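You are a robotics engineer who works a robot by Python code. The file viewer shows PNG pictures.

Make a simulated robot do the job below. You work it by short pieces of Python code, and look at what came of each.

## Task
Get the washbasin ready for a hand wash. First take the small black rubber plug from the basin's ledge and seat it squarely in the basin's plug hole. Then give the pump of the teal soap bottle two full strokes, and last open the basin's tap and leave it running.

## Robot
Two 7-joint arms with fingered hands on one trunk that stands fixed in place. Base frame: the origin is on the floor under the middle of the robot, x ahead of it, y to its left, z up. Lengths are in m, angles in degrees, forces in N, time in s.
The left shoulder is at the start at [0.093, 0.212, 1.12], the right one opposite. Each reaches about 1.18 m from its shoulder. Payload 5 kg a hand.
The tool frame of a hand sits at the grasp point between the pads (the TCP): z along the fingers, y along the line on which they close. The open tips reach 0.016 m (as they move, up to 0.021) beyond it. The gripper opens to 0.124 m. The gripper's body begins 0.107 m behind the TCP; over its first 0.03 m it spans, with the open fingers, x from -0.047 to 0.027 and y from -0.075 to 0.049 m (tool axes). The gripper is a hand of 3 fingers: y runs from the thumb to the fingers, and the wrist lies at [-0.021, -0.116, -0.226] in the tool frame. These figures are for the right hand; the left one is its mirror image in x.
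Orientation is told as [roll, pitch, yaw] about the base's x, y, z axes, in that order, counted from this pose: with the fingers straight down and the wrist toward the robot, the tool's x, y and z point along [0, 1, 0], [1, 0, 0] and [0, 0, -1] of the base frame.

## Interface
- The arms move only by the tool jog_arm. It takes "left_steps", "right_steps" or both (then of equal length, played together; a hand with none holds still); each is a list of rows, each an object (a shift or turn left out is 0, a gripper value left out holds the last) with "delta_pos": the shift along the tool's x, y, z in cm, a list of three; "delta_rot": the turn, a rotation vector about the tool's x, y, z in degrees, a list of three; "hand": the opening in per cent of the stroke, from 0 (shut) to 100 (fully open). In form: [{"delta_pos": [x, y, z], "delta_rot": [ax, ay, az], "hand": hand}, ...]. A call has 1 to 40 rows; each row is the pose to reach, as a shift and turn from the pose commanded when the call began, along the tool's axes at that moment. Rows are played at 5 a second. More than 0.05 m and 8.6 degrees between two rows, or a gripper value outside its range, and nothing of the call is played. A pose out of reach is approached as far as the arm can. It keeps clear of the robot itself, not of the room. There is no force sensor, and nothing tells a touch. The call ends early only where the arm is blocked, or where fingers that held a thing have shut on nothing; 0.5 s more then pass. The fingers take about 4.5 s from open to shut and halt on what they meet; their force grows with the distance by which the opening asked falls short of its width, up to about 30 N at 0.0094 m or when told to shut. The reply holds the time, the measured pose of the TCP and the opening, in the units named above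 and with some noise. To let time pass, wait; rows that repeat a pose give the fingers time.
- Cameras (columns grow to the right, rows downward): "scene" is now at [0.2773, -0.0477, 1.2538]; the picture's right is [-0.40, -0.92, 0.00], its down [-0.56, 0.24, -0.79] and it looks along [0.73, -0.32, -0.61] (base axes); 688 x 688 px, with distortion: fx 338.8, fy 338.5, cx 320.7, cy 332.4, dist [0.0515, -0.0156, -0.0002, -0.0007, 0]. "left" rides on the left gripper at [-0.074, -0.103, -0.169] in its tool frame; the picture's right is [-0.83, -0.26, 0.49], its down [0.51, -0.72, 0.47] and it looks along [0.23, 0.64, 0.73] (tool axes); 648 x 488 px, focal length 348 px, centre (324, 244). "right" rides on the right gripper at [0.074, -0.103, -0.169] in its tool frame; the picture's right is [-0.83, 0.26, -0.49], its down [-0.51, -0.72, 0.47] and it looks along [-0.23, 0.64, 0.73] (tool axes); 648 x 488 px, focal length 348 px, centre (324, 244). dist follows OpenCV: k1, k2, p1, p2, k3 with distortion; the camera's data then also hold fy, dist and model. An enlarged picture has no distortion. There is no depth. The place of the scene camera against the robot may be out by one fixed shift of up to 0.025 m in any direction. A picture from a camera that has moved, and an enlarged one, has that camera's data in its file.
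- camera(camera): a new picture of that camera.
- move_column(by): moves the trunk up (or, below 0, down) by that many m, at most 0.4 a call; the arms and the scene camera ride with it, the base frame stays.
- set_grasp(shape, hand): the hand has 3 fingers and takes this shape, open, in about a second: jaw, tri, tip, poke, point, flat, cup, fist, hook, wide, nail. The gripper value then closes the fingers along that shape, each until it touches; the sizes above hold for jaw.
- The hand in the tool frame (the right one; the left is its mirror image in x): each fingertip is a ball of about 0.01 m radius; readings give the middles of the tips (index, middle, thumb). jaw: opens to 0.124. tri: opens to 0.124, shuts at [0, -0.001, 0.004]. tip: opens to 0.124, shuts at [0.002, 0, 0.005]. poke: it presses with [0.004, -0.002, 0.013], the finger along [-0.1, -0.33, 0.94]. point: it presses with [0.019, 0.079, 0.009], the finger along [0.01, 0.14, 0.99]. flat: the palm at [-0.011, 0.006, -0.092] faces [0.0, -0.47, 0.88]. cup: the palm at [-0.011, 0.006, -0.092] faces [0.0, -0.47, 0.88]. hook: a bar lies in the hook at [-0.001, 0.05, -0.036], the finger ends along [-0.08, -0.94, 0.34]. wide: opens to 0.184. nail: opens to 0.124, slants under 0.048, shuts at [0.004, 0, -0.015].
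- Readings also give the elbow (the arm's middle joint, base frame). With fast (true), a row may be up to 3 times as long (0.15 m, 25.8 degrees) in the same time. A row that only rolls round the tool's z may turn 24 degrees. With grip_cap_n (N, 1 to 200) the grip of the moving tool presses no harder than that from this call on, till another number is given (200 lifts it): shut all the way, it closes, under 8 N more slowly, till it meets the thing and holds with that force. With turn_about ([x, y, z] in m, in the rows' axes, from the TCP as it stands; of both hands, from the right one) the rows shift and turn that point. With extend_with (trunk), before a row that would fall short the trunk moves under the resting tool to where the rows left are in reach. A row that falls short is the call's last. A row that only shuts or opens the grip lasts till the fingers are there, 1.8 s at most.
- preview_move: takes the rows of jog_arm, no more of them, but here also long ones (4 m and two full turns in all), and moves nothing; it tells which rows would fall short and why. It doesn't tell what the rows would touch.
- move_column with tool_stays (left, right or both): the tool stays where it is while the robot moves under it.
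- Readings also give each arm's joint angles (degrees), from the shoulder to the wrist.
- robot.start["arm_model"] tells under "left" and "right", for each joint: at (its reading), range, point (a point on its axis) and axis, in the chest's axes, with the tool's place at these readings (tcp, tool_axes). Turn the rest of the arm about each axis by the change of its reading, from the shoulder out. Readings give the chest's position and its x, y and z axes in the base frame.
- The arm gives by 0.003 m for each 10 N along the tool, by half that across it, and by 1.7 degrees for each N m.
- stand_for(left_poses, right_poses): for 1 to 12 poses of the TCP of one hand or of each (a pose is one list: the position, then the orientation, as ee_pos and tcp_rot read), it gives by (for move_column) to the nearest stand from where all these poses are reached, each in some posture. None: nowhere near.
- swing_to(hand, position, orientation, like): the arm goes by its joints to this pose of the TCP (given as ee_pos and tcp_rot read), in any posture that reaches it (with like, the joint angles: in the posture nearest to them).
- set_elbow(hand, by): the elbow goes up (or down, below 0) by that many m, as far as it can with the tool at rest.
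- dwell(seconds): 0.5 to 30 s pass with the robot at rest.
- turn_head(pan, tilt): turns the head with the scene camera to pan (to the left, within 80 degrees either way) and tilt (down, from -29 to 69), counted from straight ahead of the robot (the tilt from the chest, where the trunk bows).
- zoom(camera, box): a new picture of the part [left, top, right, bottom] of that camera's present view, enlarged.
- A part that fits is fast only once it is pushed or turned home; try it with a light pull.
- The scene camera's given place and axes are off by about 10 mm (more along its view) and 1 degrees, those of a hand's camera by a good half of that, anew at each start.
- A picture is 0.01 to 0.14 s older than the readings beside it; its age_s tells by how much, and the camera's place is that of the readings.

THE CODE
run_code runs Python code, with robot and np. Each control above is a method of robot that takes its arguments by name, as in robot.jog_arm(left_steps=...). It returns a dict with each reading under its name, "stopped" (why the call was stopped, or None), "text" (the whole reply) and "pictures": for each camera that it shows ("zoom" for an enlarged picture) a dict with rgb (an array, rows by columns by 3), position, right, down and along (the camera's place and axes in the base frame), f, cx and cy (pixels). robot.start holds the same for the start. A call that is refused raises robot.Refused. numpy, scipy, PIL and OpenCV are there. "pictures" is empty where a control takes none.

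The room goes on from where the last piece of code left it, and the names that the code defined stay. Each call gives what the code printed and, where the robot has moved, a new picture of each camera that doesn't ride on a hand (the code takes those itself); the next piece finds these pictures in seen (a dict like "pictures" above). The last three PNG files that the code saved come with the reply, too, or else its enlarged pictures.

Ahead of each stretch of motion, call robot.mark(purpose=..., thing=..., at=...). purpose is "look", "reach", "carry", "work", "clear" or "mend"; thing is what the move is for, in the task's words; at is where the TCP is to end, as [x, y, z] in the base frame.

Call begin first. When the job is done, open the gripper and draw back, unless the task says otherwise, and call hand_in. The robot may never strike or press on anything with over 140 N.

Request:
begin()

```text
The code runs in /workdir/runs/start0.
time: 0.0
left_ee_pos: [0.5794, 0.1602, 1.2273]
left_tcp_rot: [0.1, 0.0, 0.1]
left_opening: 0.1237
left_shape: jaw
left_fingertips: [[-0.0091, 0.0708, 0.0044], [0.0152, 0.0715, 0.0058], [0.0003, -0.0724, 0.0015]]
left_joint angles: [133.8, 47.0, -50.6, 123.5, 83.7, -115.2, 68.6]
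left_elbow: [0.4303, 0.5416, 1.1999]
right_ee_pos: [0.6473, -0.5304, 1.2475]
right_tcp_rot: [0.0, 0.1, -0.1]
right_opening: 0.1235
right_shape: jaw
right_fingertips: [[0.0089, 0.0715, 0.004], [-0.0166, 0.0714, 0.0054], [-0.0001, -0.0717, 0.0023]]
right_joint angles: [32.7, 112.0, 26.3, 97.9, 105.5, -73.7, 17.8]
right_elbow: [0.1325, -0.6486, 1.3095]
trunk travel left (down, up): [-0.31, 0.254]
chest position: [0.0768, -0.0003, 1.131]
chest axes: [[0.8241, 0.0, -0.5664], [0.0, 1.0, 0.0], [0.5664, 0.0, 0.8241]]
head pan, tilt: [-23.7, 37.4]
at 0 s; pictures: scene
```

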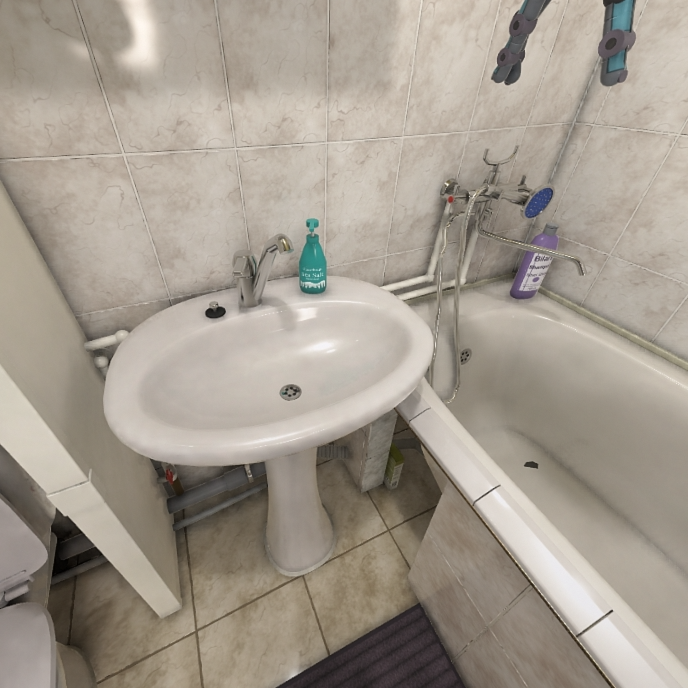

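```python
from PIL import Image
import json
print(robot.start.keys())
print(robot.start['arm_model'])
def info(p): print({k:(np.round(v,4).tolist() if not isinstance(v,str) else v) for k,v in p.items() if k!='rgb'})
S0=robot.start['pictures']['scene']; info(S0)
z1=robot.zoom(camera='scene',box=[190,210,340,360]); print(z1['text']); info(z1['pictures']['zoom'])
L0=robot.camera(camera='left')['pictures']['left']; R0=robot.camera(camera='right')['pictures']['right']
info(L0);info(R0)
Image.fromarray(z1['pictures']['zoom']['rgb']).save('z1.png')
Image.fromarray(L0['rgb']).save('L0.png');Image.fromarray(R0['rgb']).save('R0.png')
```

```text
dict_keys(['stopped', 'text', 'time', 'left_ee_pos', 'left_tcp_rot', 'left_opening', 'left_shape', 'left_fingertips', 'left_joint angles', 'left_elbow', 'right_ee_pos', 'right_tcp_rot', 'right_opening', 'right_shape', 'right_fingertips', 'right_joint angles', 'right_elbow', 'trunk travel left (down, up)', 'chest position', 'chest axes', 'head pan, tilt', 'pictures', 'arm_model'])
{'left': {'at': [133.8, 46.96, -50.56, 123.48, 83.72, -115.17, 68.64], 'range': [[-66.0, 170.0], [-23.0, 147.0], [-147.0, 147.0], [2.0, 144.0], [-164.0, 164.0], [-115.0, 115.0], [-172.0, 172.0]], 'point': [[0.02, 0.1279, 0.0], [0.02, 0.2117, 0.0], [0.0907, 0.3166, 0.0678], [0.2545, 0.5425, 0.2565], [0.2264, 0.4348, 0.3507], [0.1367, 0.1817, 0.4852], [0.1889, 0.1817, 0.4677]], 'axis': [[0.0, -1.0, 0.0], [-0.6921, 0.0, 0.7218], [-0.4926, -0.7309, -0.4723], [0.8696, -0.4336, -0.2361], [0.2986, 0.8428, -0.4478], [-0.2956, -0.3644, -0.8831], [-0.9483, 0.0001, 0.3174]], 'slides': [False, False, False, False, False, False, False], 'tcp': [0.3599, 0.1604, 0.3649], 'tool_axes': [[0.0, 1.0, -0.0003], [0.8242, 0.0002, 0.5663], [0.5663, -0.0002, -0.8242]]}, 'right': {'at': [32.69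, 112.02, 26.31, 97.95, 105.45, -73.73, 17.76], 'range': [[-66.0, 170.0], [-23.0, 147.0], [-147.0, 147.0], [2.0, 144.0], [-164.0, 164.0], [-115.0, 115.0], [-172.0, 172.0]], 'point': [[0.02, -0.128, 0.0], [0.02, -0.2117, 0.0], [-0.0091, -0.3448, 0.0453], [-0.0578, -0.6493, 0.1808], [0.0162, -0.6401, 0.3061], [0.183, -0.5521, 0.5398], [0.2351, -0.5521, 0.5224]], 'axis': [[0.0, -1.0, 0.0], [-0.8416, 0.0, -0.5401], [-0.2025, -0.9271, 0.3155], [-0.8218, 0.3361, 0.4601], [0.5555, 0.2927, 0.7783], [0.0967, -0.9524, 0.2892], [0.9485, 0.0, -0.3169]], 'slides': [False, False, False, False, False, False, False], 'tcp': [0.4062, -0.5308, 0.4196], 'tool_axes': [[0.0, 1.0, 0.0], [0.8239, 0.0, 0.5668], [0.5668, 0.0, -0.8239]]}}
{'position': [0.2773, -0.0477, 1.2538], 'right': [-0.4023, -0.9155, 0.0], 'down': [-0.5556, 0.2441, -0.7948], 'along': [0.7276, -0.3198, -0.6069], 'f': 338.8, 'cx': 320.7, 'cy': 332.4, 'fy': 338.5, 'dist': [0.0515, -0.0156, -0.0002, -0.0007, 0.0], 'model': 'radial', 'age_s': 0.038}
4.61 times; it has an f, cx and cy of its own
{'position': [0.2773, -0.0477, 1.2538], 'right': [-0.4023, -0.9155, 0.0], 'down': [-0.5556, 0.2441, -0.7948], 'along': [0.7276, -0.3198, -0.6069], 'f': 1560.7, 'cx': 597.9, 'cy': 560.6, 'age_s': 0.038}
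{'position': [0.4764, 0.086, 1.3968], 'right': [-0.2626, -0.8299, -0.4923], 'down': [-0.7217, 0.5075, -0.4706], 'along': [0.6404, 0.2317, -0.7322], 'f': 347.5, 'cx': 324.0, 'cy': 244.0, 'age_s': 0.025}
{'position': [0.5443, -0.4575, 1.4146], 'right': [0.2632, -0.8302, 0.4914], 'down': [-0.721, -0.5077, -0.4716], 'along': [0.6411, -0.2302, -0.7322], 'f': 347.5, 'cx': 324.0, 'cy': 244.0, 'age_s': 0.024}
at 0 s; pictures: z1.png, L0.png, R0.png
```

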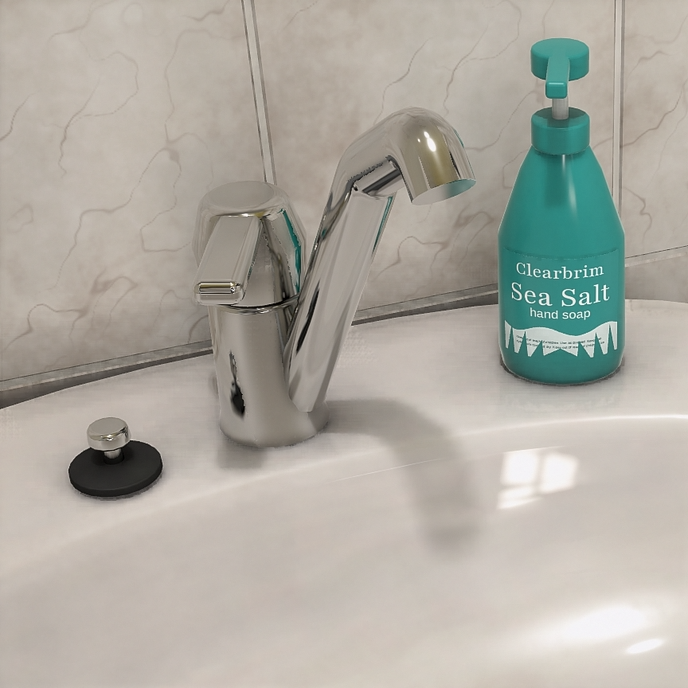

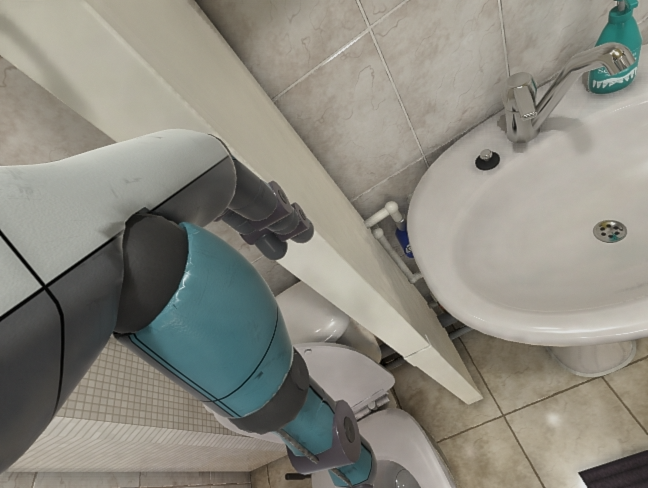

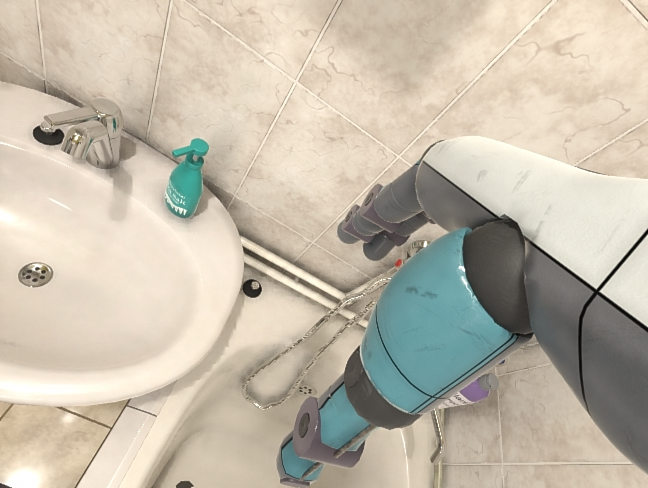

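```python
Z={}
def zm(name,cam,box,save=True):
    r=robot.zoom(camera=cam,box=box); p=r['pictures']['zoom']; Z[name]=p
    if save: Image.fromarray(p['rgb']).save(name+'.png')
    print(name,r['text'],p['rgb'].shape)
    return p
Z['z1']=z1['pictures']['zoom']
zm('zL','left',[460,20,648,180])
zm('zR','right',[20,85,220,235])
zm('zSd','scene',[260,362,320,422])
```

```text
zL 3.05 times; it has an f, cx and cy of its own (488, 648, 3)
zR 3.24 times; it has an f, cx and cy of its own (488, 648, 3)
zSd 11.48 times; it has an f, cx and cy of its own (688, 688, 3)
at 0 s; pictures: zL.png, zR.png, zSd.png
```

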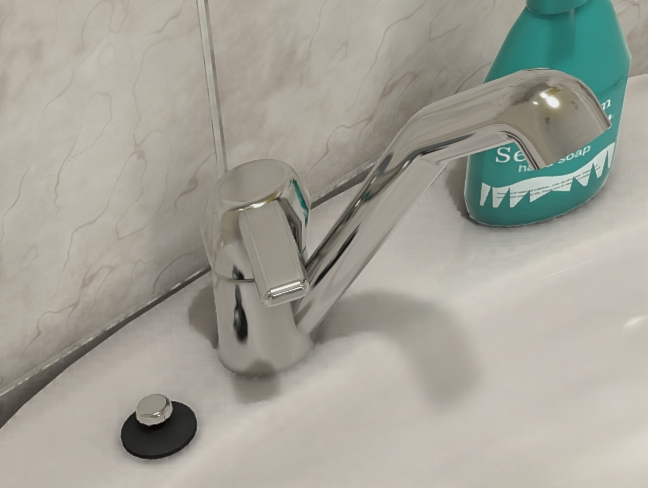

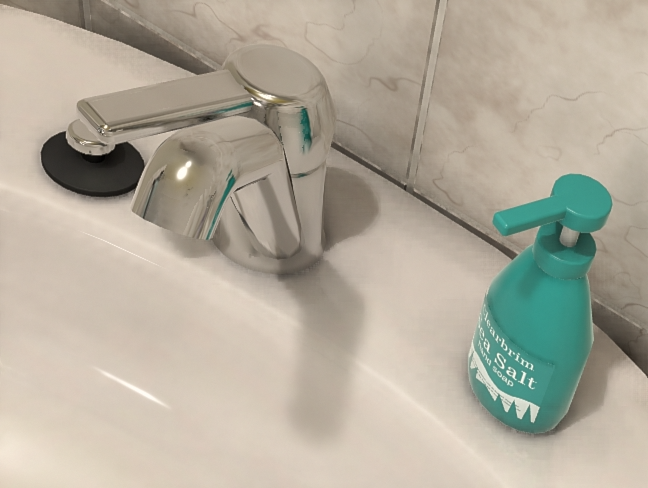

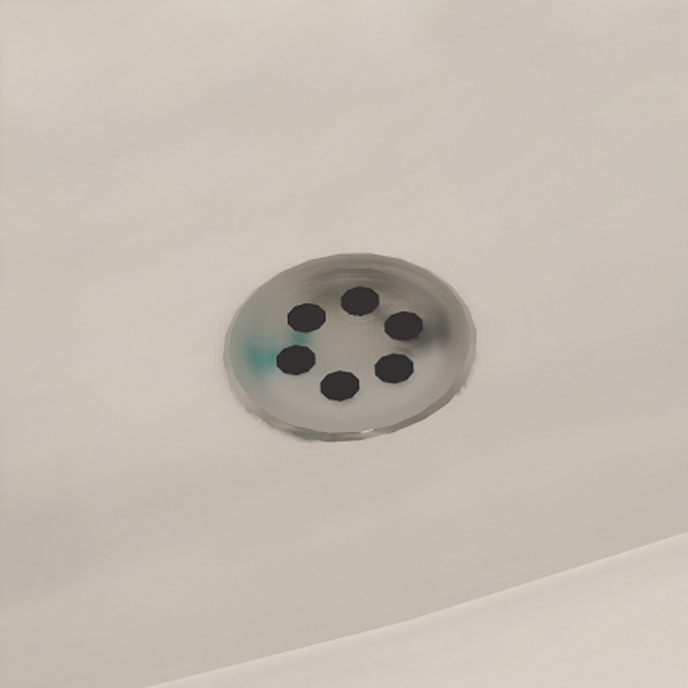

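```python
zm('zLd','left',[570,201,648,260])
zm('zRd','right',[0,245,80,305])
zm('zLb','left',[560,0,648,100])
```

```text
zLd 8.27 times; it has an f, cx and cy of its own (488, 648, 3)
zRd 8.10 times; it has an f, cx and cy of its own (488, 648, 3)
zLb 4.88 times; it has an f, cx and cy of its own (488, 648, 3)
at 0 s; pictures: zLd.png, zRd.png, zLb.png
```

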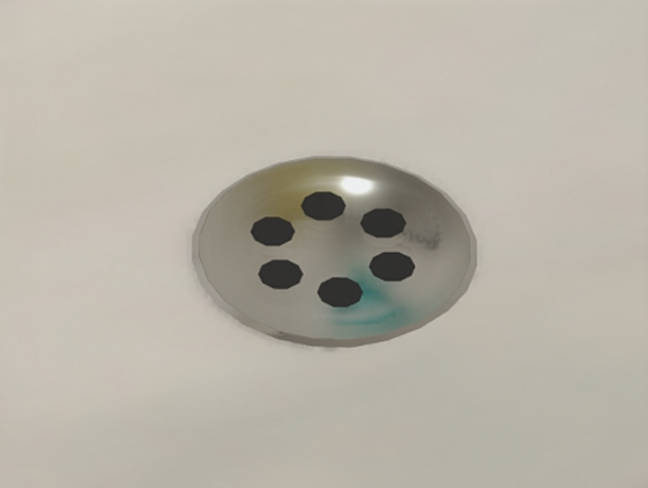

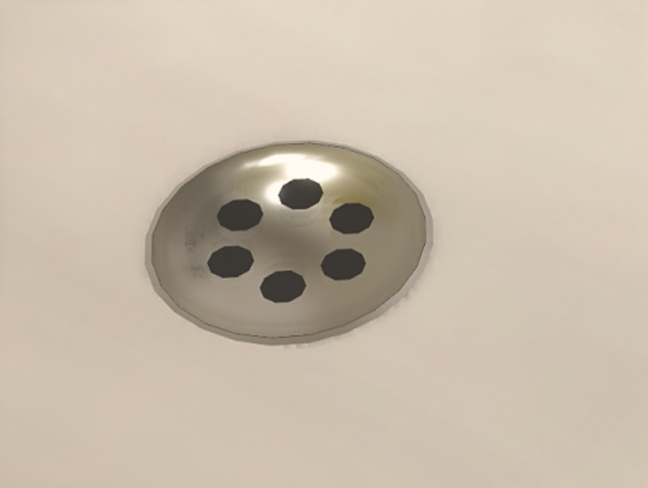

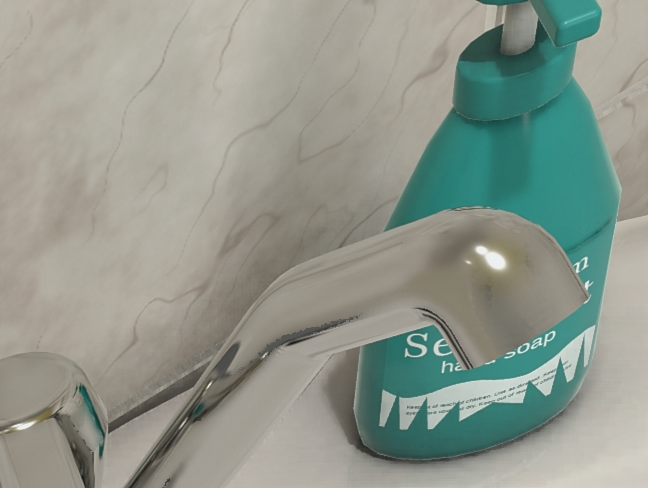

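```python
zm('zSp','scene',[190,285,240,335])
zm('zLp','left',[455,135,520,184])
zm('zRp','right',[20,105,85,154])
```

```text
zSp 13.82 times; it has an f, cx and cy of its own (688, 688, 3)
zLp 9.96 times; it has an f, cx and cy of its own (488, 648, 3)
zRp 9.96 times; it has an f, cx and cy of its own (488, 648, 3)
at 0 s; pictures: zSp.png, zLp.png, zRp.png
```

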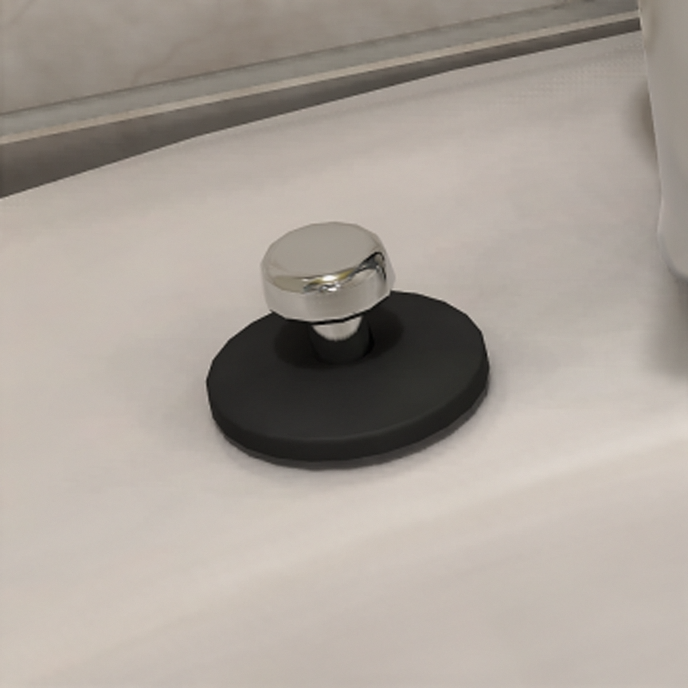

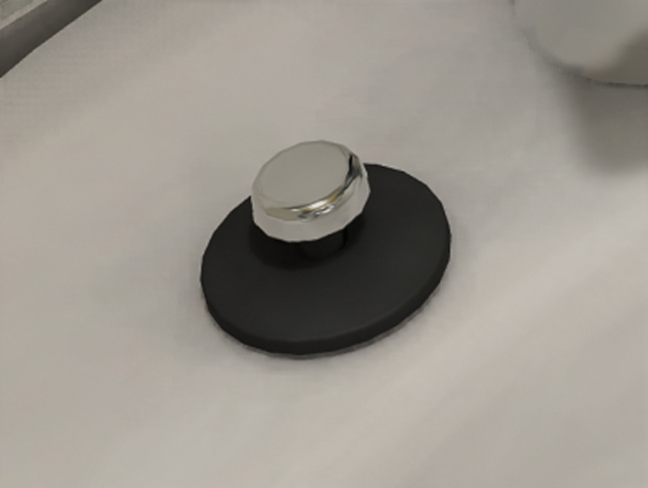

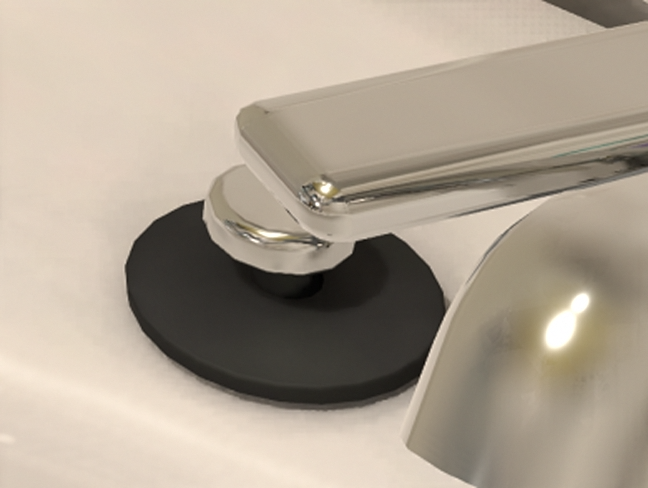

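```python
import cv2
from scipy.spatial.transform import Rotation as Rot
from scipy.optimize import least_squares
np.set_printoptions(precision=4,suppress=True,linewidth=150)
def camR(p): return np.array([p['right'],p['down'],p['along']],float).T
def norm_xy(p,uv):
    if 'dist' in p and p['dist'] is not None:
        K=np.array([[p['f'],0,p['cx']],[0,p.get('fy',p['f']),p['cy']],[0,0,1.]])
        return cv2.undistortPoints(np.array([[uv]],float),K,np.array(p['dist'],float))[0,0]
    return np.array([(uv[0]-p['cx'])/p['f'],(uv[1]-p['cy'])/p['f']])
def ray(p,uv):
    x=norm_xy(p,uv); d=camR(p)@np.array([x[0],x[1],1.]); return np.array(p['position'],float),d/np.linalg.norm(d)
def tri(obs):
    A=np.zeros((3,3));b=np.zeros(3);rs=[ray(p,uv) for p,uv in obs]
    for o,d in rs:
        M=np.eye(3)-np.outer(d,d);A+=M;b+=M@o
    X=np.linalg.solve(A,b)
    return X,np.array([np.linalg.norm(np.cross(X-o,d)) for o,d in rs])
def proj(p,X):
    c=camR(p).T@(np.array(X)-np.array(p['position']))
    if 'dist' in p and p['dist'] is not None:
        K=np.array([[p['f'],0,p['cx']],[0,p.get('fy',p['f']),p['cy']],[0,0,1.]])
        return cv2.projectPoints(c[None],np.zeros(3),np.zeros(3),K,np.array(p['dist'],float))[0][0,0]
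    return np.array([p['cx']+p['f']*c[0]/c[2],p['cy']+p['f']*c[1]/c[2]])
def holes(p,thr=75):
    g=p['rgb'].mean(2); n,lab,st,ce=cv2.connectedComponentsWithStats((g<thr).astype(np.uint8))
    return np.array([ce[i] for i in range(1,n) if st[i,4]>300])
for k in ['zSd','zLd','zRd']:
    h=holes(Z[k]);print(k,h.round(1).tolist(),h.mean(0))
Z['S0']=S0;Z['L0']=L0;Z['R0']=R0
pts={
'drain':[('zSd',holes(Z['zSd']).mean(0)),('zLd',holes(Z['zLd']).mean(0)),('zRd',holes(Z['zRd']).mean(0))],
'knobtop':[('zSp',(324,252)),('zLp',(305,175)),('zRp',(278,196))],
'disc':[('zSp',(347,368)),('zLp',(325,253)),('zRp',(285,291))],
'levertip':[('z1',(218,292)),('zL',(287,294)),('zR',(90,122))],
'captop':[('z1',(243,194)),('zL',(256,181)),('zR',(274,70))],
'spout':[('z1',(444,191)),('zL',(577,147)),('zR',(171,225))],
'pumptop':[('z1',(560,46)),('zR',(584,193))],
'nozzle':[('z1',(556,91)),('zR',(500,224)),('zLb',(578,28))],
'stem':[('z1',(561,117)),('zR',(568,243)),('zLb',(516,47))],
}
for k,o in pts.items():
    X,r=tri([(Z[n],uv) for n,uv in o]);print(k,X,r)
    if len(o)==3:
        print('    ',[tri([(Z[o[i][0]],o[i][1]),(Z[o[j][0]],o[j][1])])[0] for i,j in [(0,1),(0,2),(1,2)]])
```

```text
zSd [[359.6, 300.6], [306.2, 317.4], [403.7, 326.1], [295.5, 359.6], [393.6, 368.1], [339.5, 385.5]] [349.6775 342.8656]
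zLd [[322.8, 205.6], [382.8, 222.5], [272.2, 230.9], [391.6, 266.1], [280.1, 273.8], [339.9, 291.9]] [331.5808 248.4677]
zRd [[300.9, 194.8], [239.4, 214.8], [351.3, 217.9], [230.2, 261.3], [342.7, 264.1], [282.5, 286.1]] [291.1743 239.8383]
drain [ 0.7622 -0.2016  0.7018] [0.0116 0.0069 0.006 ]
     [array([ 0.7403, -0.1866,  0.7379]), array([ 0.7701, -0.1988,  0.6928]), array([ 0.7603, -0.2072,  0.6982])]
knobtop [ 0.9436 -0.097   0.8504] [0.0108 0.0067 0.0052]
     [array([ 0.9141, -0.0887,  0.8759]), array([ 0.9547, -0.0915,  0.8427]), array([ 0.9424, -0.1026,  0.8486])]
disc [ 0.9425 -0.0968  0.8287] [0.0113 0.0068 0.0055]
     [array([ 0.9122, -0.0882,  0.8563]), array([ 0.9538, -0.0913,  0.8205]), array([ 0.9414, -0.1026,  0.8265])]
levertip [ 0.885  -0.1495  0.9388] [0.0107 0.0065 0.0053]
     [array([ 0.8591, -0.1387,  0.9595]), array([ 0.8947, -0.1451,  0.9328]), array([ 0.8837, -0.1553,  0.9371])]
captop [ 0.9599 -0.1808  0.9472] [0.012  0.0078 0.0055]
     [array([ 0.9257, -0.1667,  0.9701]), array([ 0.9734, -0.176 ,  0.9398]), array([ 0.9579, -0.1874,  0.9462])]
spout [ 0.8215 -0.2335  0.9956] [0.0116 0.0074 0.0058]
     [array([ 0.7966, -0.2169,  1.0149]), array([ 0.8312, -0.2302,  0.9896]), array([ 0.8195, -0.24  ,  0.9942])]
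pumptop [ 0.9666 -0.3361  0.9901] [0.0067 0.0067]
nozzle [ 0.9129 -0.3185  0.9918] [0.0114 0.0053 0.0073]
     [array([ 0.9248, -0.3167,  0.9853]), array([ 0.8833, -0.2974,  1.0108]), array([ 0.9103, -0.3245,  0.9911])]
stem [ 0.9533 -0.3378  0.9612] [0.0119 0.0059 0.007 ]
     [array([ 0.9655, -0.3364,  0.9546]), array([ 0.9207, -0.3147,  0.9827]), array([ 0.951 , -0.3438,  0.9596])]
at 0 s; pictures: none, as the robot has not moved
```

```python
zm('zSf','scene',[480,0,650,120])
zm('zRf','right',[310,170,450,275])
zm('zRt','right',[250,383,390,488])
def Rtool(rpy):
    R0_=np.array([[0,1,0],[1,0,0],[0,0,-1.]]).T
    return Rot.from_euler('xyz',rpy,degrees=True).as_matrix()@R0_
st=robot.start
for t in st['right_fingertips']:
    X=np.array(st['right_ee_pos'])+Rtool(st['right_tcp_rot'])@np.array(t)
    print(X,proj(Z['zSf'],X),proj(Z['zRf'],X),proj(Z['zRt'],X))
```

```text
zSf 4.21 times; it has an f, cx and cy of its own (688, 688, 3)
zRf 4.63 times; it has an f, cx and cy of its own (488, 648, 3)
zRt 4.63 times; it has an f, cx and cy of its own (488, 648, 3)
[ 0.7188 -0.5216  1.2434] [115.4127 399.1942] [160.6957 263.6371] [ 438.3957 -721.2629]
[ 0.7187 -0.5471  1.242 ] [169.8673 403.6317] [285.2072 350.9417] [ 562.9072 -633.9583]
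[ 0.5756 -0.5304  1.2453] [571.5047 400.5801] [ -79.672 1286.36 ] [198.028 301.46 ]
at 0 s; pictures: zSf.png, zRf.png, zRt.png
```

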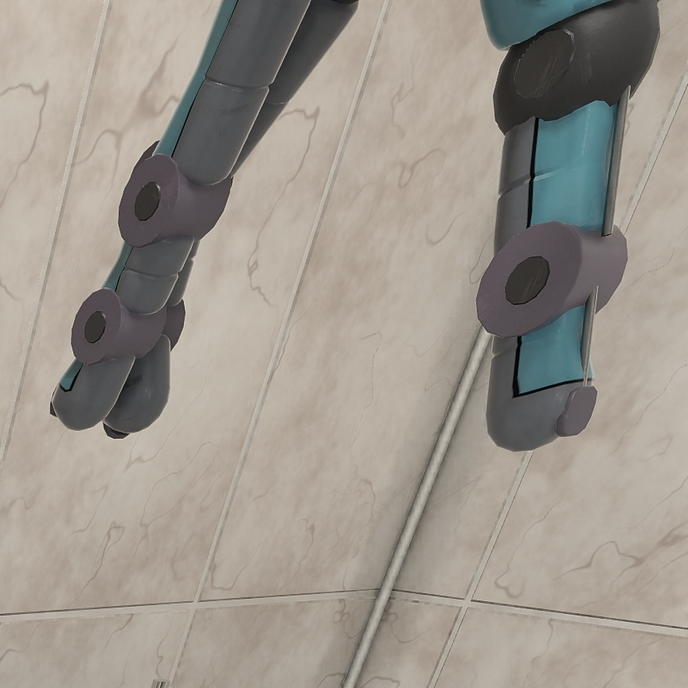

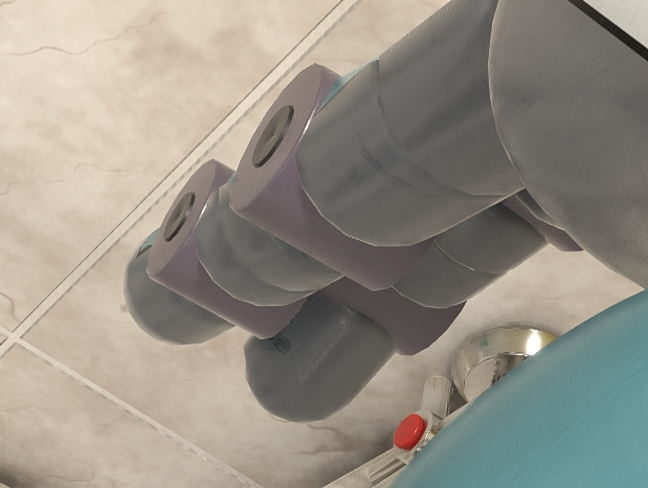

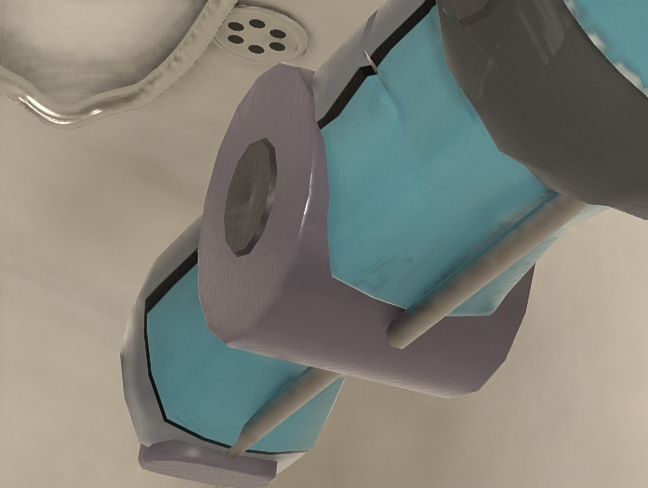

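```python
def projN(p,X):
    c=(np.array(X)-np.array(p['position']))@camR(p)
    z=np.where(c[:,2]>1e-3,c[:,2],np.nan)
    x=c[:,0]/z;y=c[:,1]/z
    if 'dist' in p and p['dist'] is not None:
        k1,k2,p1,p2,k3=p['dist'];r2=x*x+y*y
        r2=np.where(r2<2.6,r2,np.nan)
        g=1+k1*r2+k2*r2*r2+k3*r2**3
        x,y=x*g+2*p1*x*y+p2*(r2+2*x*x),y*g+p1*(r2+2*y*y)+2*p2*x*y
    return np.stack([p['cx']+p['f']*x,p['cy']+p.get('fy',p['f'])*y],1)
def rect(p,o,u,v,W,H):
    jj,ii=np.meshgrid(np.arange(W),np.arange(H))
    X=np.array(o)+jj.reshape(-1,1)*np.array(u)+ii.reshape(-1,1)*np.array(v)
    uv=np.nan_to_num(projN(p,X),nan=-10).reshape(H,W,2).astype(np.float32)
    return cv2.remap(p['rgb'],uv[...,0],uv[...,1],cv2.INTER_CUBIC)
print(tri([(S0,(236,148)),(R0,(172,-8))]), tri([(S0,(124,153)),(L0,(370,28))]), tri([(S0,(327,141)),(R0,(296,81))]),tri([(S0,(403,136)),(R0,(398,156))]))
for k in ['S0','L0','R0']:
    Image.fromarray(rect(Z[k],[1.02,0.3,1.5],[0,-0.0015,0],[0,0,-0.0015],800,600)).save('w'+k+'.png')
```

```text
(array([ 1.0608, -0.2083,  1.1224]), array([0.006, 0.006])) (array([ 1.0058, -0.0084,  1.1409]), array([0.0036, 0.0036])) (array([ 1.0626, -0.4133,  1.1233]), array([0.0069, 0.0069])) (array([ 1.0622, -0.6159,  1.1218]), array([0.0071, 0.0071]))
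at 0 s; pictures: wS0.png, wL0.png, wR0.png
```

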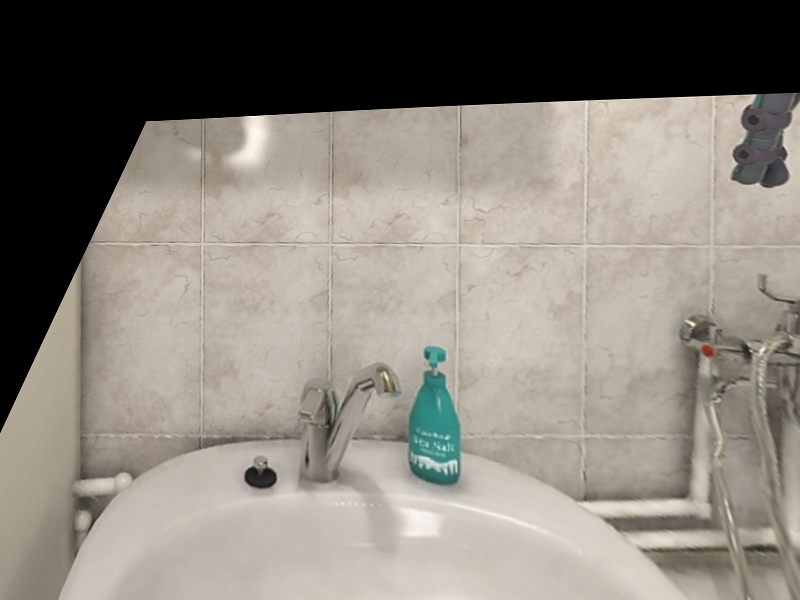

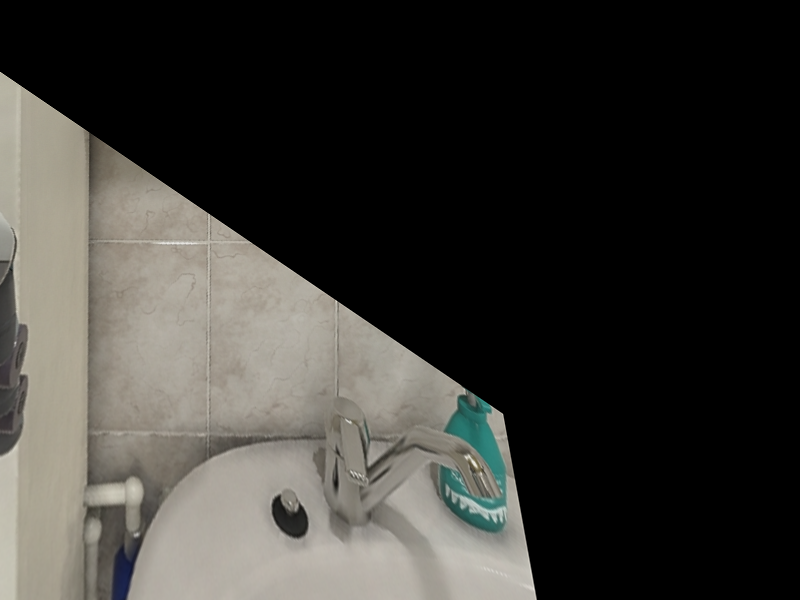

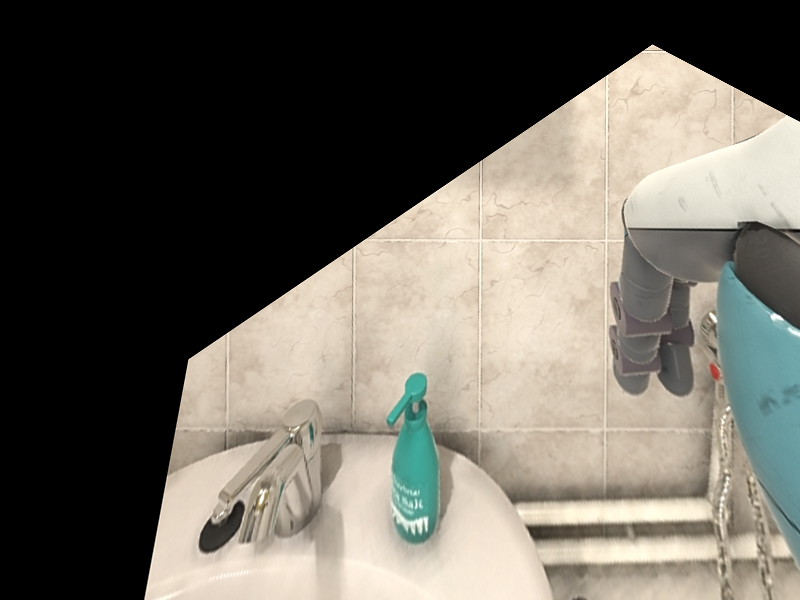

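```python
cams={'S0':'scene','L0':'left','R0':'right'}
cor={'S0':{(0,0):(203,243),(1,0):(331,244),(2,0):(458,245),(3,0):(586,246),(4,0):(713,247),(0,1):(201,436),(3,1):(583,438)},
'L0':{(0,0):(209,242),(0,1):(208,434)},
'R0':{(2,0):(354,239),(3,0):(481,240),(4,0):(606,240),(1,1):(226,429),(2,1):(353,429),(3,1):(479,429),(4,1):(604,429)}}
cor['R0'].pop((2,0))
tiles=[];CZ={}
for k in cor:
    for ij,(a,b) in cor[k].items():
        X=np.array([1.02,0.3-a*0.0015,1.5-b*0.0015]);uv=proj(Z[k],X)
        H,W=Z[k]['rgb'].shape[:2]
        box=[max(0,int(uv[0]-54)),max(0,int(uv[1]-41)),min(W,int(uv[0]+54)),min(H,int(uv[1]+41))]
        p=robot.zoom(camera=cams[k],box=box)['pictures']['zoom']
        o=X+np.array([0,0.025,0.025])
        im=rect(p,o,[0,-0.00025,0],[0,0,-0.00025],200,200).copy()
        CZ[(k,ij)]=(p,o,im.copy())
        cv2.putText(im,f'{k}{ij}',(2,12),0,0.4,(255,0,0));cv2.drawMarker(im,(100,100),(255,0,0),0,8)
        tiles.append(im)
while len(tiles)%5: tiles.append(np.zeros_like(tiles[0]))
Image.fromarray(np.vstack([np.hstack(tiles[i:i+5]) for i in range(0,len(tiles),5)])).save('corners.png')
```

```text
at 0 s; pictures: corners.png
```

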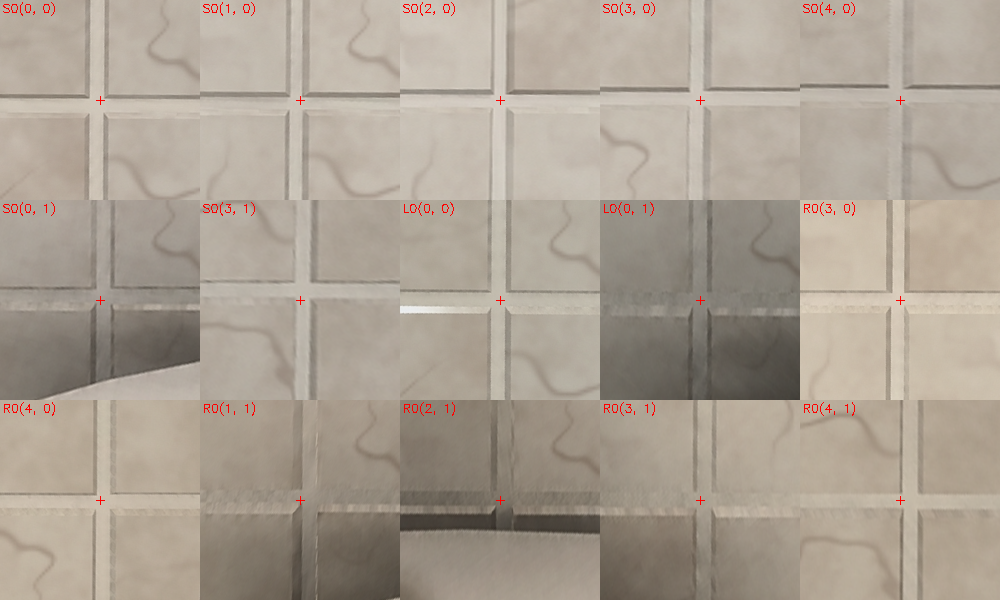

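```python
cc={('S0',(0,0)):(97,106),('S0',(1,0)):(96,103),('S0',(2,0)):(102,101),('S0',(3,0)):(99,98),('S0',(4,0)):(98,96),('S0',(0,1)):(103,98),('S0',(3,1)):(105,93),
('L0',(0,0)):(99,102),('L0',(0,1)):(100,103),('R0',(3,0)):(98,102),('R0',(4,0)):(103,103),('R0',(1,1)):(105,101),('R0',(2,1)):(102,103),('R0',(3,1)):(105,104),('R0',(4,1)):(110,104)}
OBS=[]  # (cam, picture, uv, target, sigma_px_of_unzoomed)
for (k,ij),(a,b) in cc.items():
    p,o,_=CZ[(k,ij)];X=o+np.array([0,-a*.00025,-b*.00025]);OBS.append((cams[k],p,proj(p,X),('tile',ij),0.4))
def camof(n): return 'scene' if n=='z1' or n[:2]=='zS' or n[0]=='S' else ('left' if n[:2]=='zL' or n[0]=='L' else 'right')
for k,o in pts.items():
    for n,uv in o: OBS.append((camof(n),Z[n],np.array(uv,float),('pt',k),0.4 if k in('drain','disc','knobtop') else 0.9))
tipsW=[np.array(st['right_ee_pos'])+Rtool(st['right_tcp_rot'])@np.array(t) for t in st['right_fingertips']]
for X,uv in zip(tipsW,[(81,402),(135,405),(526,411)]): OBS.append(('scene',Z['zSf'],np.array(uv,float),('fix',X),1.2))
for X,n,uv,s in zip(tipsW,['zRf','zRf','zRt'],[(181,288),(300,368),(215,350)],[2,2,6]): OBS.append(('right',Z[n],np.array(uv,float),('fix',X),s))
CAL={c:np.zeros(6) for c in ['scene','left','right']}
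def fixcam(cam,p,cal=None):
    e=(cal or CAL)[cam];R=camR(p);U,_,Vt=np.linalg.svd(R);R=U@Vt
    q=dict(p);q['position']=np.array(p['position'])+R@e[:3];R2=R@Rot.from_rotvec(e[3:]).as_matrix()
    q['right'],q['down'],q['along']=R2.T;return q
P={}
def BA(verbose=True):
    global CAL,WALL
    names=sorted({t[1] for _,_,_,t,_ in OBS if t[0]=='pt'})
    x0=list(np.concatenate([CAL[c] for c in CAL]))+[1.045,-0.01,1.13,0.2,0.3,0]
    for n in names: x0+=list(P[n] if n in P else tri([(fixcam(c,p),uv) for c,p,uv,t,_ in OBS if t[0]=='pt' and t[1]==n])[0])
    nx=[norm_xy(p,uv) for _,p,uv,_,_ in OBS]
    def res(x):
        cal={c:x[6*i:6*i+6] for i,c in enumerate(CAL)};w=x[18:24];r=[]
        for (c,p,uv,t,s),m in zip(OBS,nx):
            if t[0]=='tile': X=np.array([w[0]+w[5]*t[1][0]*w[3],w[1]-t[1][0]*w[3],w[2]-t[1][1]*w[4]])
            elif t[0]=='pt': i=names.index(t[1]);X=x[24+3*i:27+3*i]
            else: X=t[1]
            q=fixcam(c,p,cal);v=camR(q).T@(X-q['position']);r+=list((v[:2]/v[2]-m)*345/s)
        for c in cal:
            sp,sr=(0.015,1.0) if c=='scene' else (0.005,0.5)
            r+=list(cal[c][:3]/sp)+list(np.degrees(cal[c][3:])/sr)
        return np.array(r)
    s=least_squares(res,np.array(x0),x_scale=0.01);x=s.x
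    sd=np.sqrt(np.diag(np.linalg.inv(s.jac.T@s.jac)))
    CAL={c:x[6*i:6*i+6] for i,c in enumerate(CAL)};WALL=x[18:24]
    for i,n in enumerate(names): P[n]=x[24+3*i:27+3*i]
    if verbose:
        print('cost',2*s.cost,'n',len(s.fun)-len(x),'max',np.abs(s.fun).max(),'at',np.abs(s.fun).argmax()//2)
        for i,c in enumerate(CAL): print(c,CAL[c][:3],np.degrees(CAL[c][3:]),sd[6*i:6*i+3])
        print('wall',WALL,sd[18:24])
        for i,n in enumerate(names): print(n,P[n],sd[24+3*i:27+3*i])
    return s
s=BA()
zm('zLf','left',[198,170,338,275]);zm('zLt','left',[258,383,398,488])
for t in st['left_fingertips']:
    X=np.array(st['left_ee_pos'])+Rtool(st['left_tcp_rot'])@np.array(t)
    print(X,proj(fixcam('left',Z['zLf']),X),proj(fixcam('left',Z['zLt']),X))
```

```text
cost 15787.010989556955 n 61 max 39.359580600769135 at 5
scene [-0.0501 -0.0382 -0.0831] [-6.828   1.315  -2.8243] [0.0043 0.0027 0.0035]
left [-0.0077  0.0262  0.0067] [-3.913  -2.9116 -0.8156] [0.0038 0.0034 0.0025]
right [-0.0003  0.0207  0.0031] [-3.5005 -0.7888  2.6283] [0.0013 0.0014 0.0018]
wall [ 0.941   0.0643  1.1358  0.1726  0.2596 -0.0144] [0.0041 0.0039 0.0017 0.0012 0.0021 0.005 ]
captop [ 1.0377 -0.1484  0.8254] [0.0048 0.0031 0.0046]
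disc [ 1.0123 -0.0433  0.6825] [0.0048 0.0034 0.0055]
drain [ 0.7741 -0.1653  0.5671] [0.0032 0.0025 0.006 ]
knobtop [ 1.0144 -0.0442  0.7097] [0.0047 0.0034 0.0053]
levertip [ 0.9395 -0.1118  0.8303] [0.004  0.003  0.0043]
nozzle [ 0.9802 -0.311   0.8808] [0.0041 0.0024 0.004 ]
pumptop [ 1.0251 -0.3378  0.8881] [0.0052 0.0025 0.0048]
spout [ 0.8607 -0.2112  0.9066] [0.0031 0.0024 0.0034]
stem [ 1.034  -0.3347  0.8341] [0.0047 0.0026 0.0047]
zLf 4.63 times; it has an f, cx and cy of its own (488, 648, 3)
zLt 4.63 times; it has an f, cx and cy of its own (488, 648, 3)
[0.6502 0.1512 1.2229] [626.8767  -8.8313] [ 349.1767 -993.7313]
[0.6509 0.1755 1.2215] [501.6758  77.8071] [ 223.9758 -907.0929]
[0.507  0.1604 1.2258] [878.9739 948.6318] [601.2739 -36.2682]
at 0 s; pictures: zLf.png, zLt.png
```

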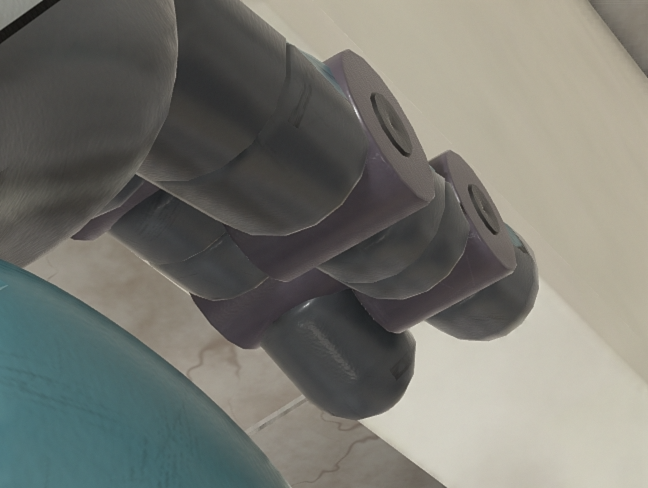

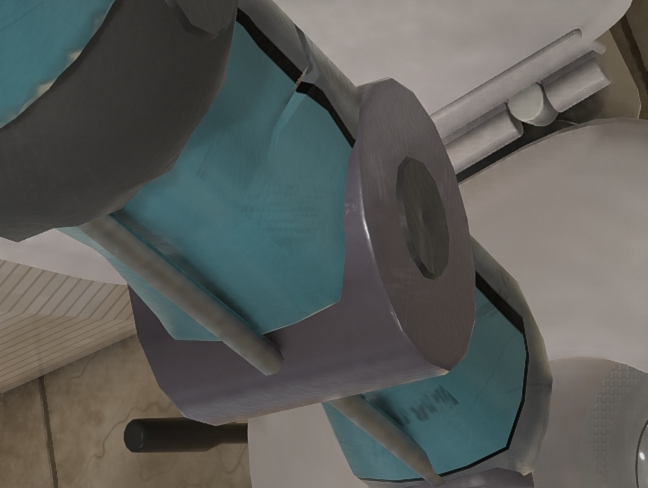

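```python
OBS=[(c,p,uv,('tile',(t[1][0]-1,t[1][1])) if (t[0]=='tile' and c=='right') else t,s_) for c,p,uv,t,s_ in OBS]
tipsL=[np.array(st['left_ee_pos'])+Rtool(st['left_tcp_rot'])@np.array(t) for t in st['left_fingertips']]
for X,uv in zip(tipsL,[(481,284),(358,364)]): OBS.append(('left',Z['zLf'],np.array(uv,float),('fix',X),2))
CAL={c:np.zeros(6) for c in ['scene','left','right']};P={}
s=BA()
def onz(n,uv,z):
    o,d=ray(fixcam(camof(n),Z[n]),uv);return o+d*(z-o[2])/d[2]
def onx(n,uv,x):
    o,d=ray(fixcam(camof(n),Z[n]),uv);return o+d*(x-o[0])/d[0]
def T(*o): return tri([(fixcam(camof(n),Z[n]),uv) for n,uv in o])
print('partition foot',onz('S0',(181,607),0),onz('S0',(162,617),0),onz('L0',(482,398),0),onz('L0',(468,404),0))
print('partition at wall',onx('S0',(0,180),WALL[0]),onx('L0',(272,100),WALL[0]))
ims=[rect(fixcam(camof(k),Z[k]),[1.1,0.2,0.822],[0,-0.0015,0],[-0.0015,0,0],560,420) for k in ['S0','L0','R0']]
Image.fromarray(np.vstack([np.hstack(ims[:2]),np.hstack([ims[2],(sum(i.astype(float) for i in ims)/3).astype(np.uint8)])])).save('top.png')
```

```text
cost 9.210928941070136 n 65 max 0.9423948627650447 at 54
scene [ 0.0124 -0.0034  0.0019] [-0.2578  0.3082 -0.3195] [0.0034 0.002  0.0017]
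left [ 0.0019 -0.0019  0.0028] [-0.0998 -0.0196 -0.4712] [0.0015 0.0016 0.0021]
right [-0.0032 -0.0033 -0.0007] [-0.0362  0.1204 -0.2664] [0.0013 0.0014 0.0016]
wall [ 1.0442 -0.0163  1.1253  0.1993  0.2992  0.0043] [0.0039 0.0017 0.0019 0.0009 0.0017 0.0048]
captop [ 0.9572 -0.1853  0.9487] [0.0032 0.0016 0.0028]
disc [ 0.9401 -0.1022  0.8299] [0.0033 0.0015 0.0032]
drain [ 0.7605 -0.2074  0.7045] [0.0025 0.0013 0.0035]
knobtop [ 0.941  -0.1022  0.8518] [0.0032 0.0015 0.003 ]
levertip [ 0.8828 -0.1542  0.9402] [0.0028 0.0015 0.0026]
nozzle [ 0.9107 -0.3216  0.9936] [0.0027 0.0016 0.0025]
pumptop [ 0.9512 -0.3404  0.9984] [0.0036 0.0018 0.003 ]
spout [ 0.8196 -0.2378  0.9973] [0.0022 0.0013 0.0021]
stem [ 0.9514 -0.3408  0.9626] [0.0031 0.0018 0.0029]
partition foot [0.7245 0.1741 0.    ] [0.7232 0.2252 0.    ] [0.7202 0.1744 0.    ] [0.72   0.2263 0.    ]
partition at wall [1.0442 0.1736 1.0974] [1.0442 0.1709 1.1269]
at 0 s; pictures: top.png
```

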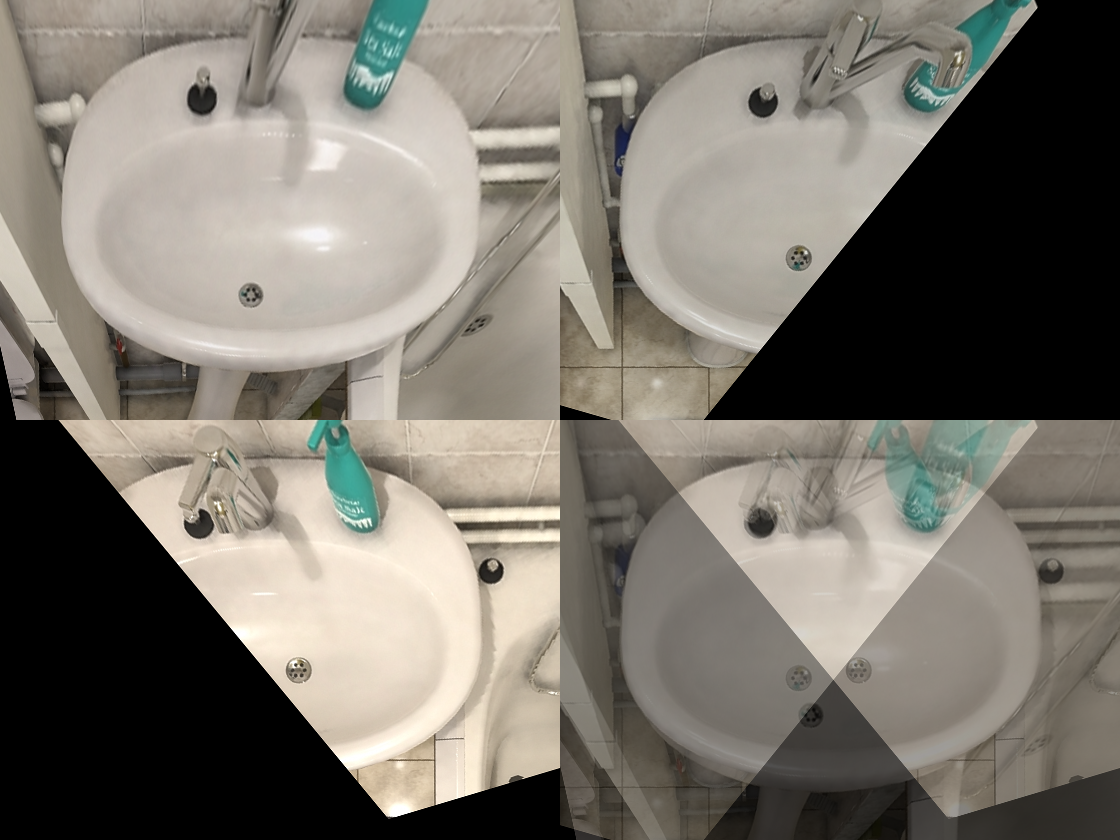

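```python
zm('zSt','scene',[215,225,305,315]);zm('zLt2','left',[470,60,590,150]);zm('zRt2','right',[30,90,140,173])
def size(n,X,px): 
    q=fixcam(camof(n),Z[n]);return px/q['f']*(camR(q).T@(X-q['position']))[2]
for n in ['zSp','zLp','zRp']:
    im=rect(fixcam(camof(n),Z[n]),P['disc']+[0.04,0.04,0],[0,-0.0002,0],[-0.0002,0,0],400,400)
    Z['r'+n]=im
print('disc',size('zSp',P['disc'],282),'knob',size('zSp',P['knobtop'],132),'drain',size('zSd',P['drain'],252),'pump',size('z1',P['pumptop'],58))
```

```text
zSt 7.68 times; it has an f, cx and cy of its own (688, 688, 3)
zLt2 5.40 times; it has an f, cx and cy of its own (488, 648, 3)
zRt2 5.88 times; it has an f, cx and cy of its own (488, 648, 3)
disc 0.04538768202865976 knob 0.020888106487681614 drain 0.047562879371290744 pump 0.027344521435455384
at 0 s; pictures: zSt.png, zLt2.png, zRt2.png
```

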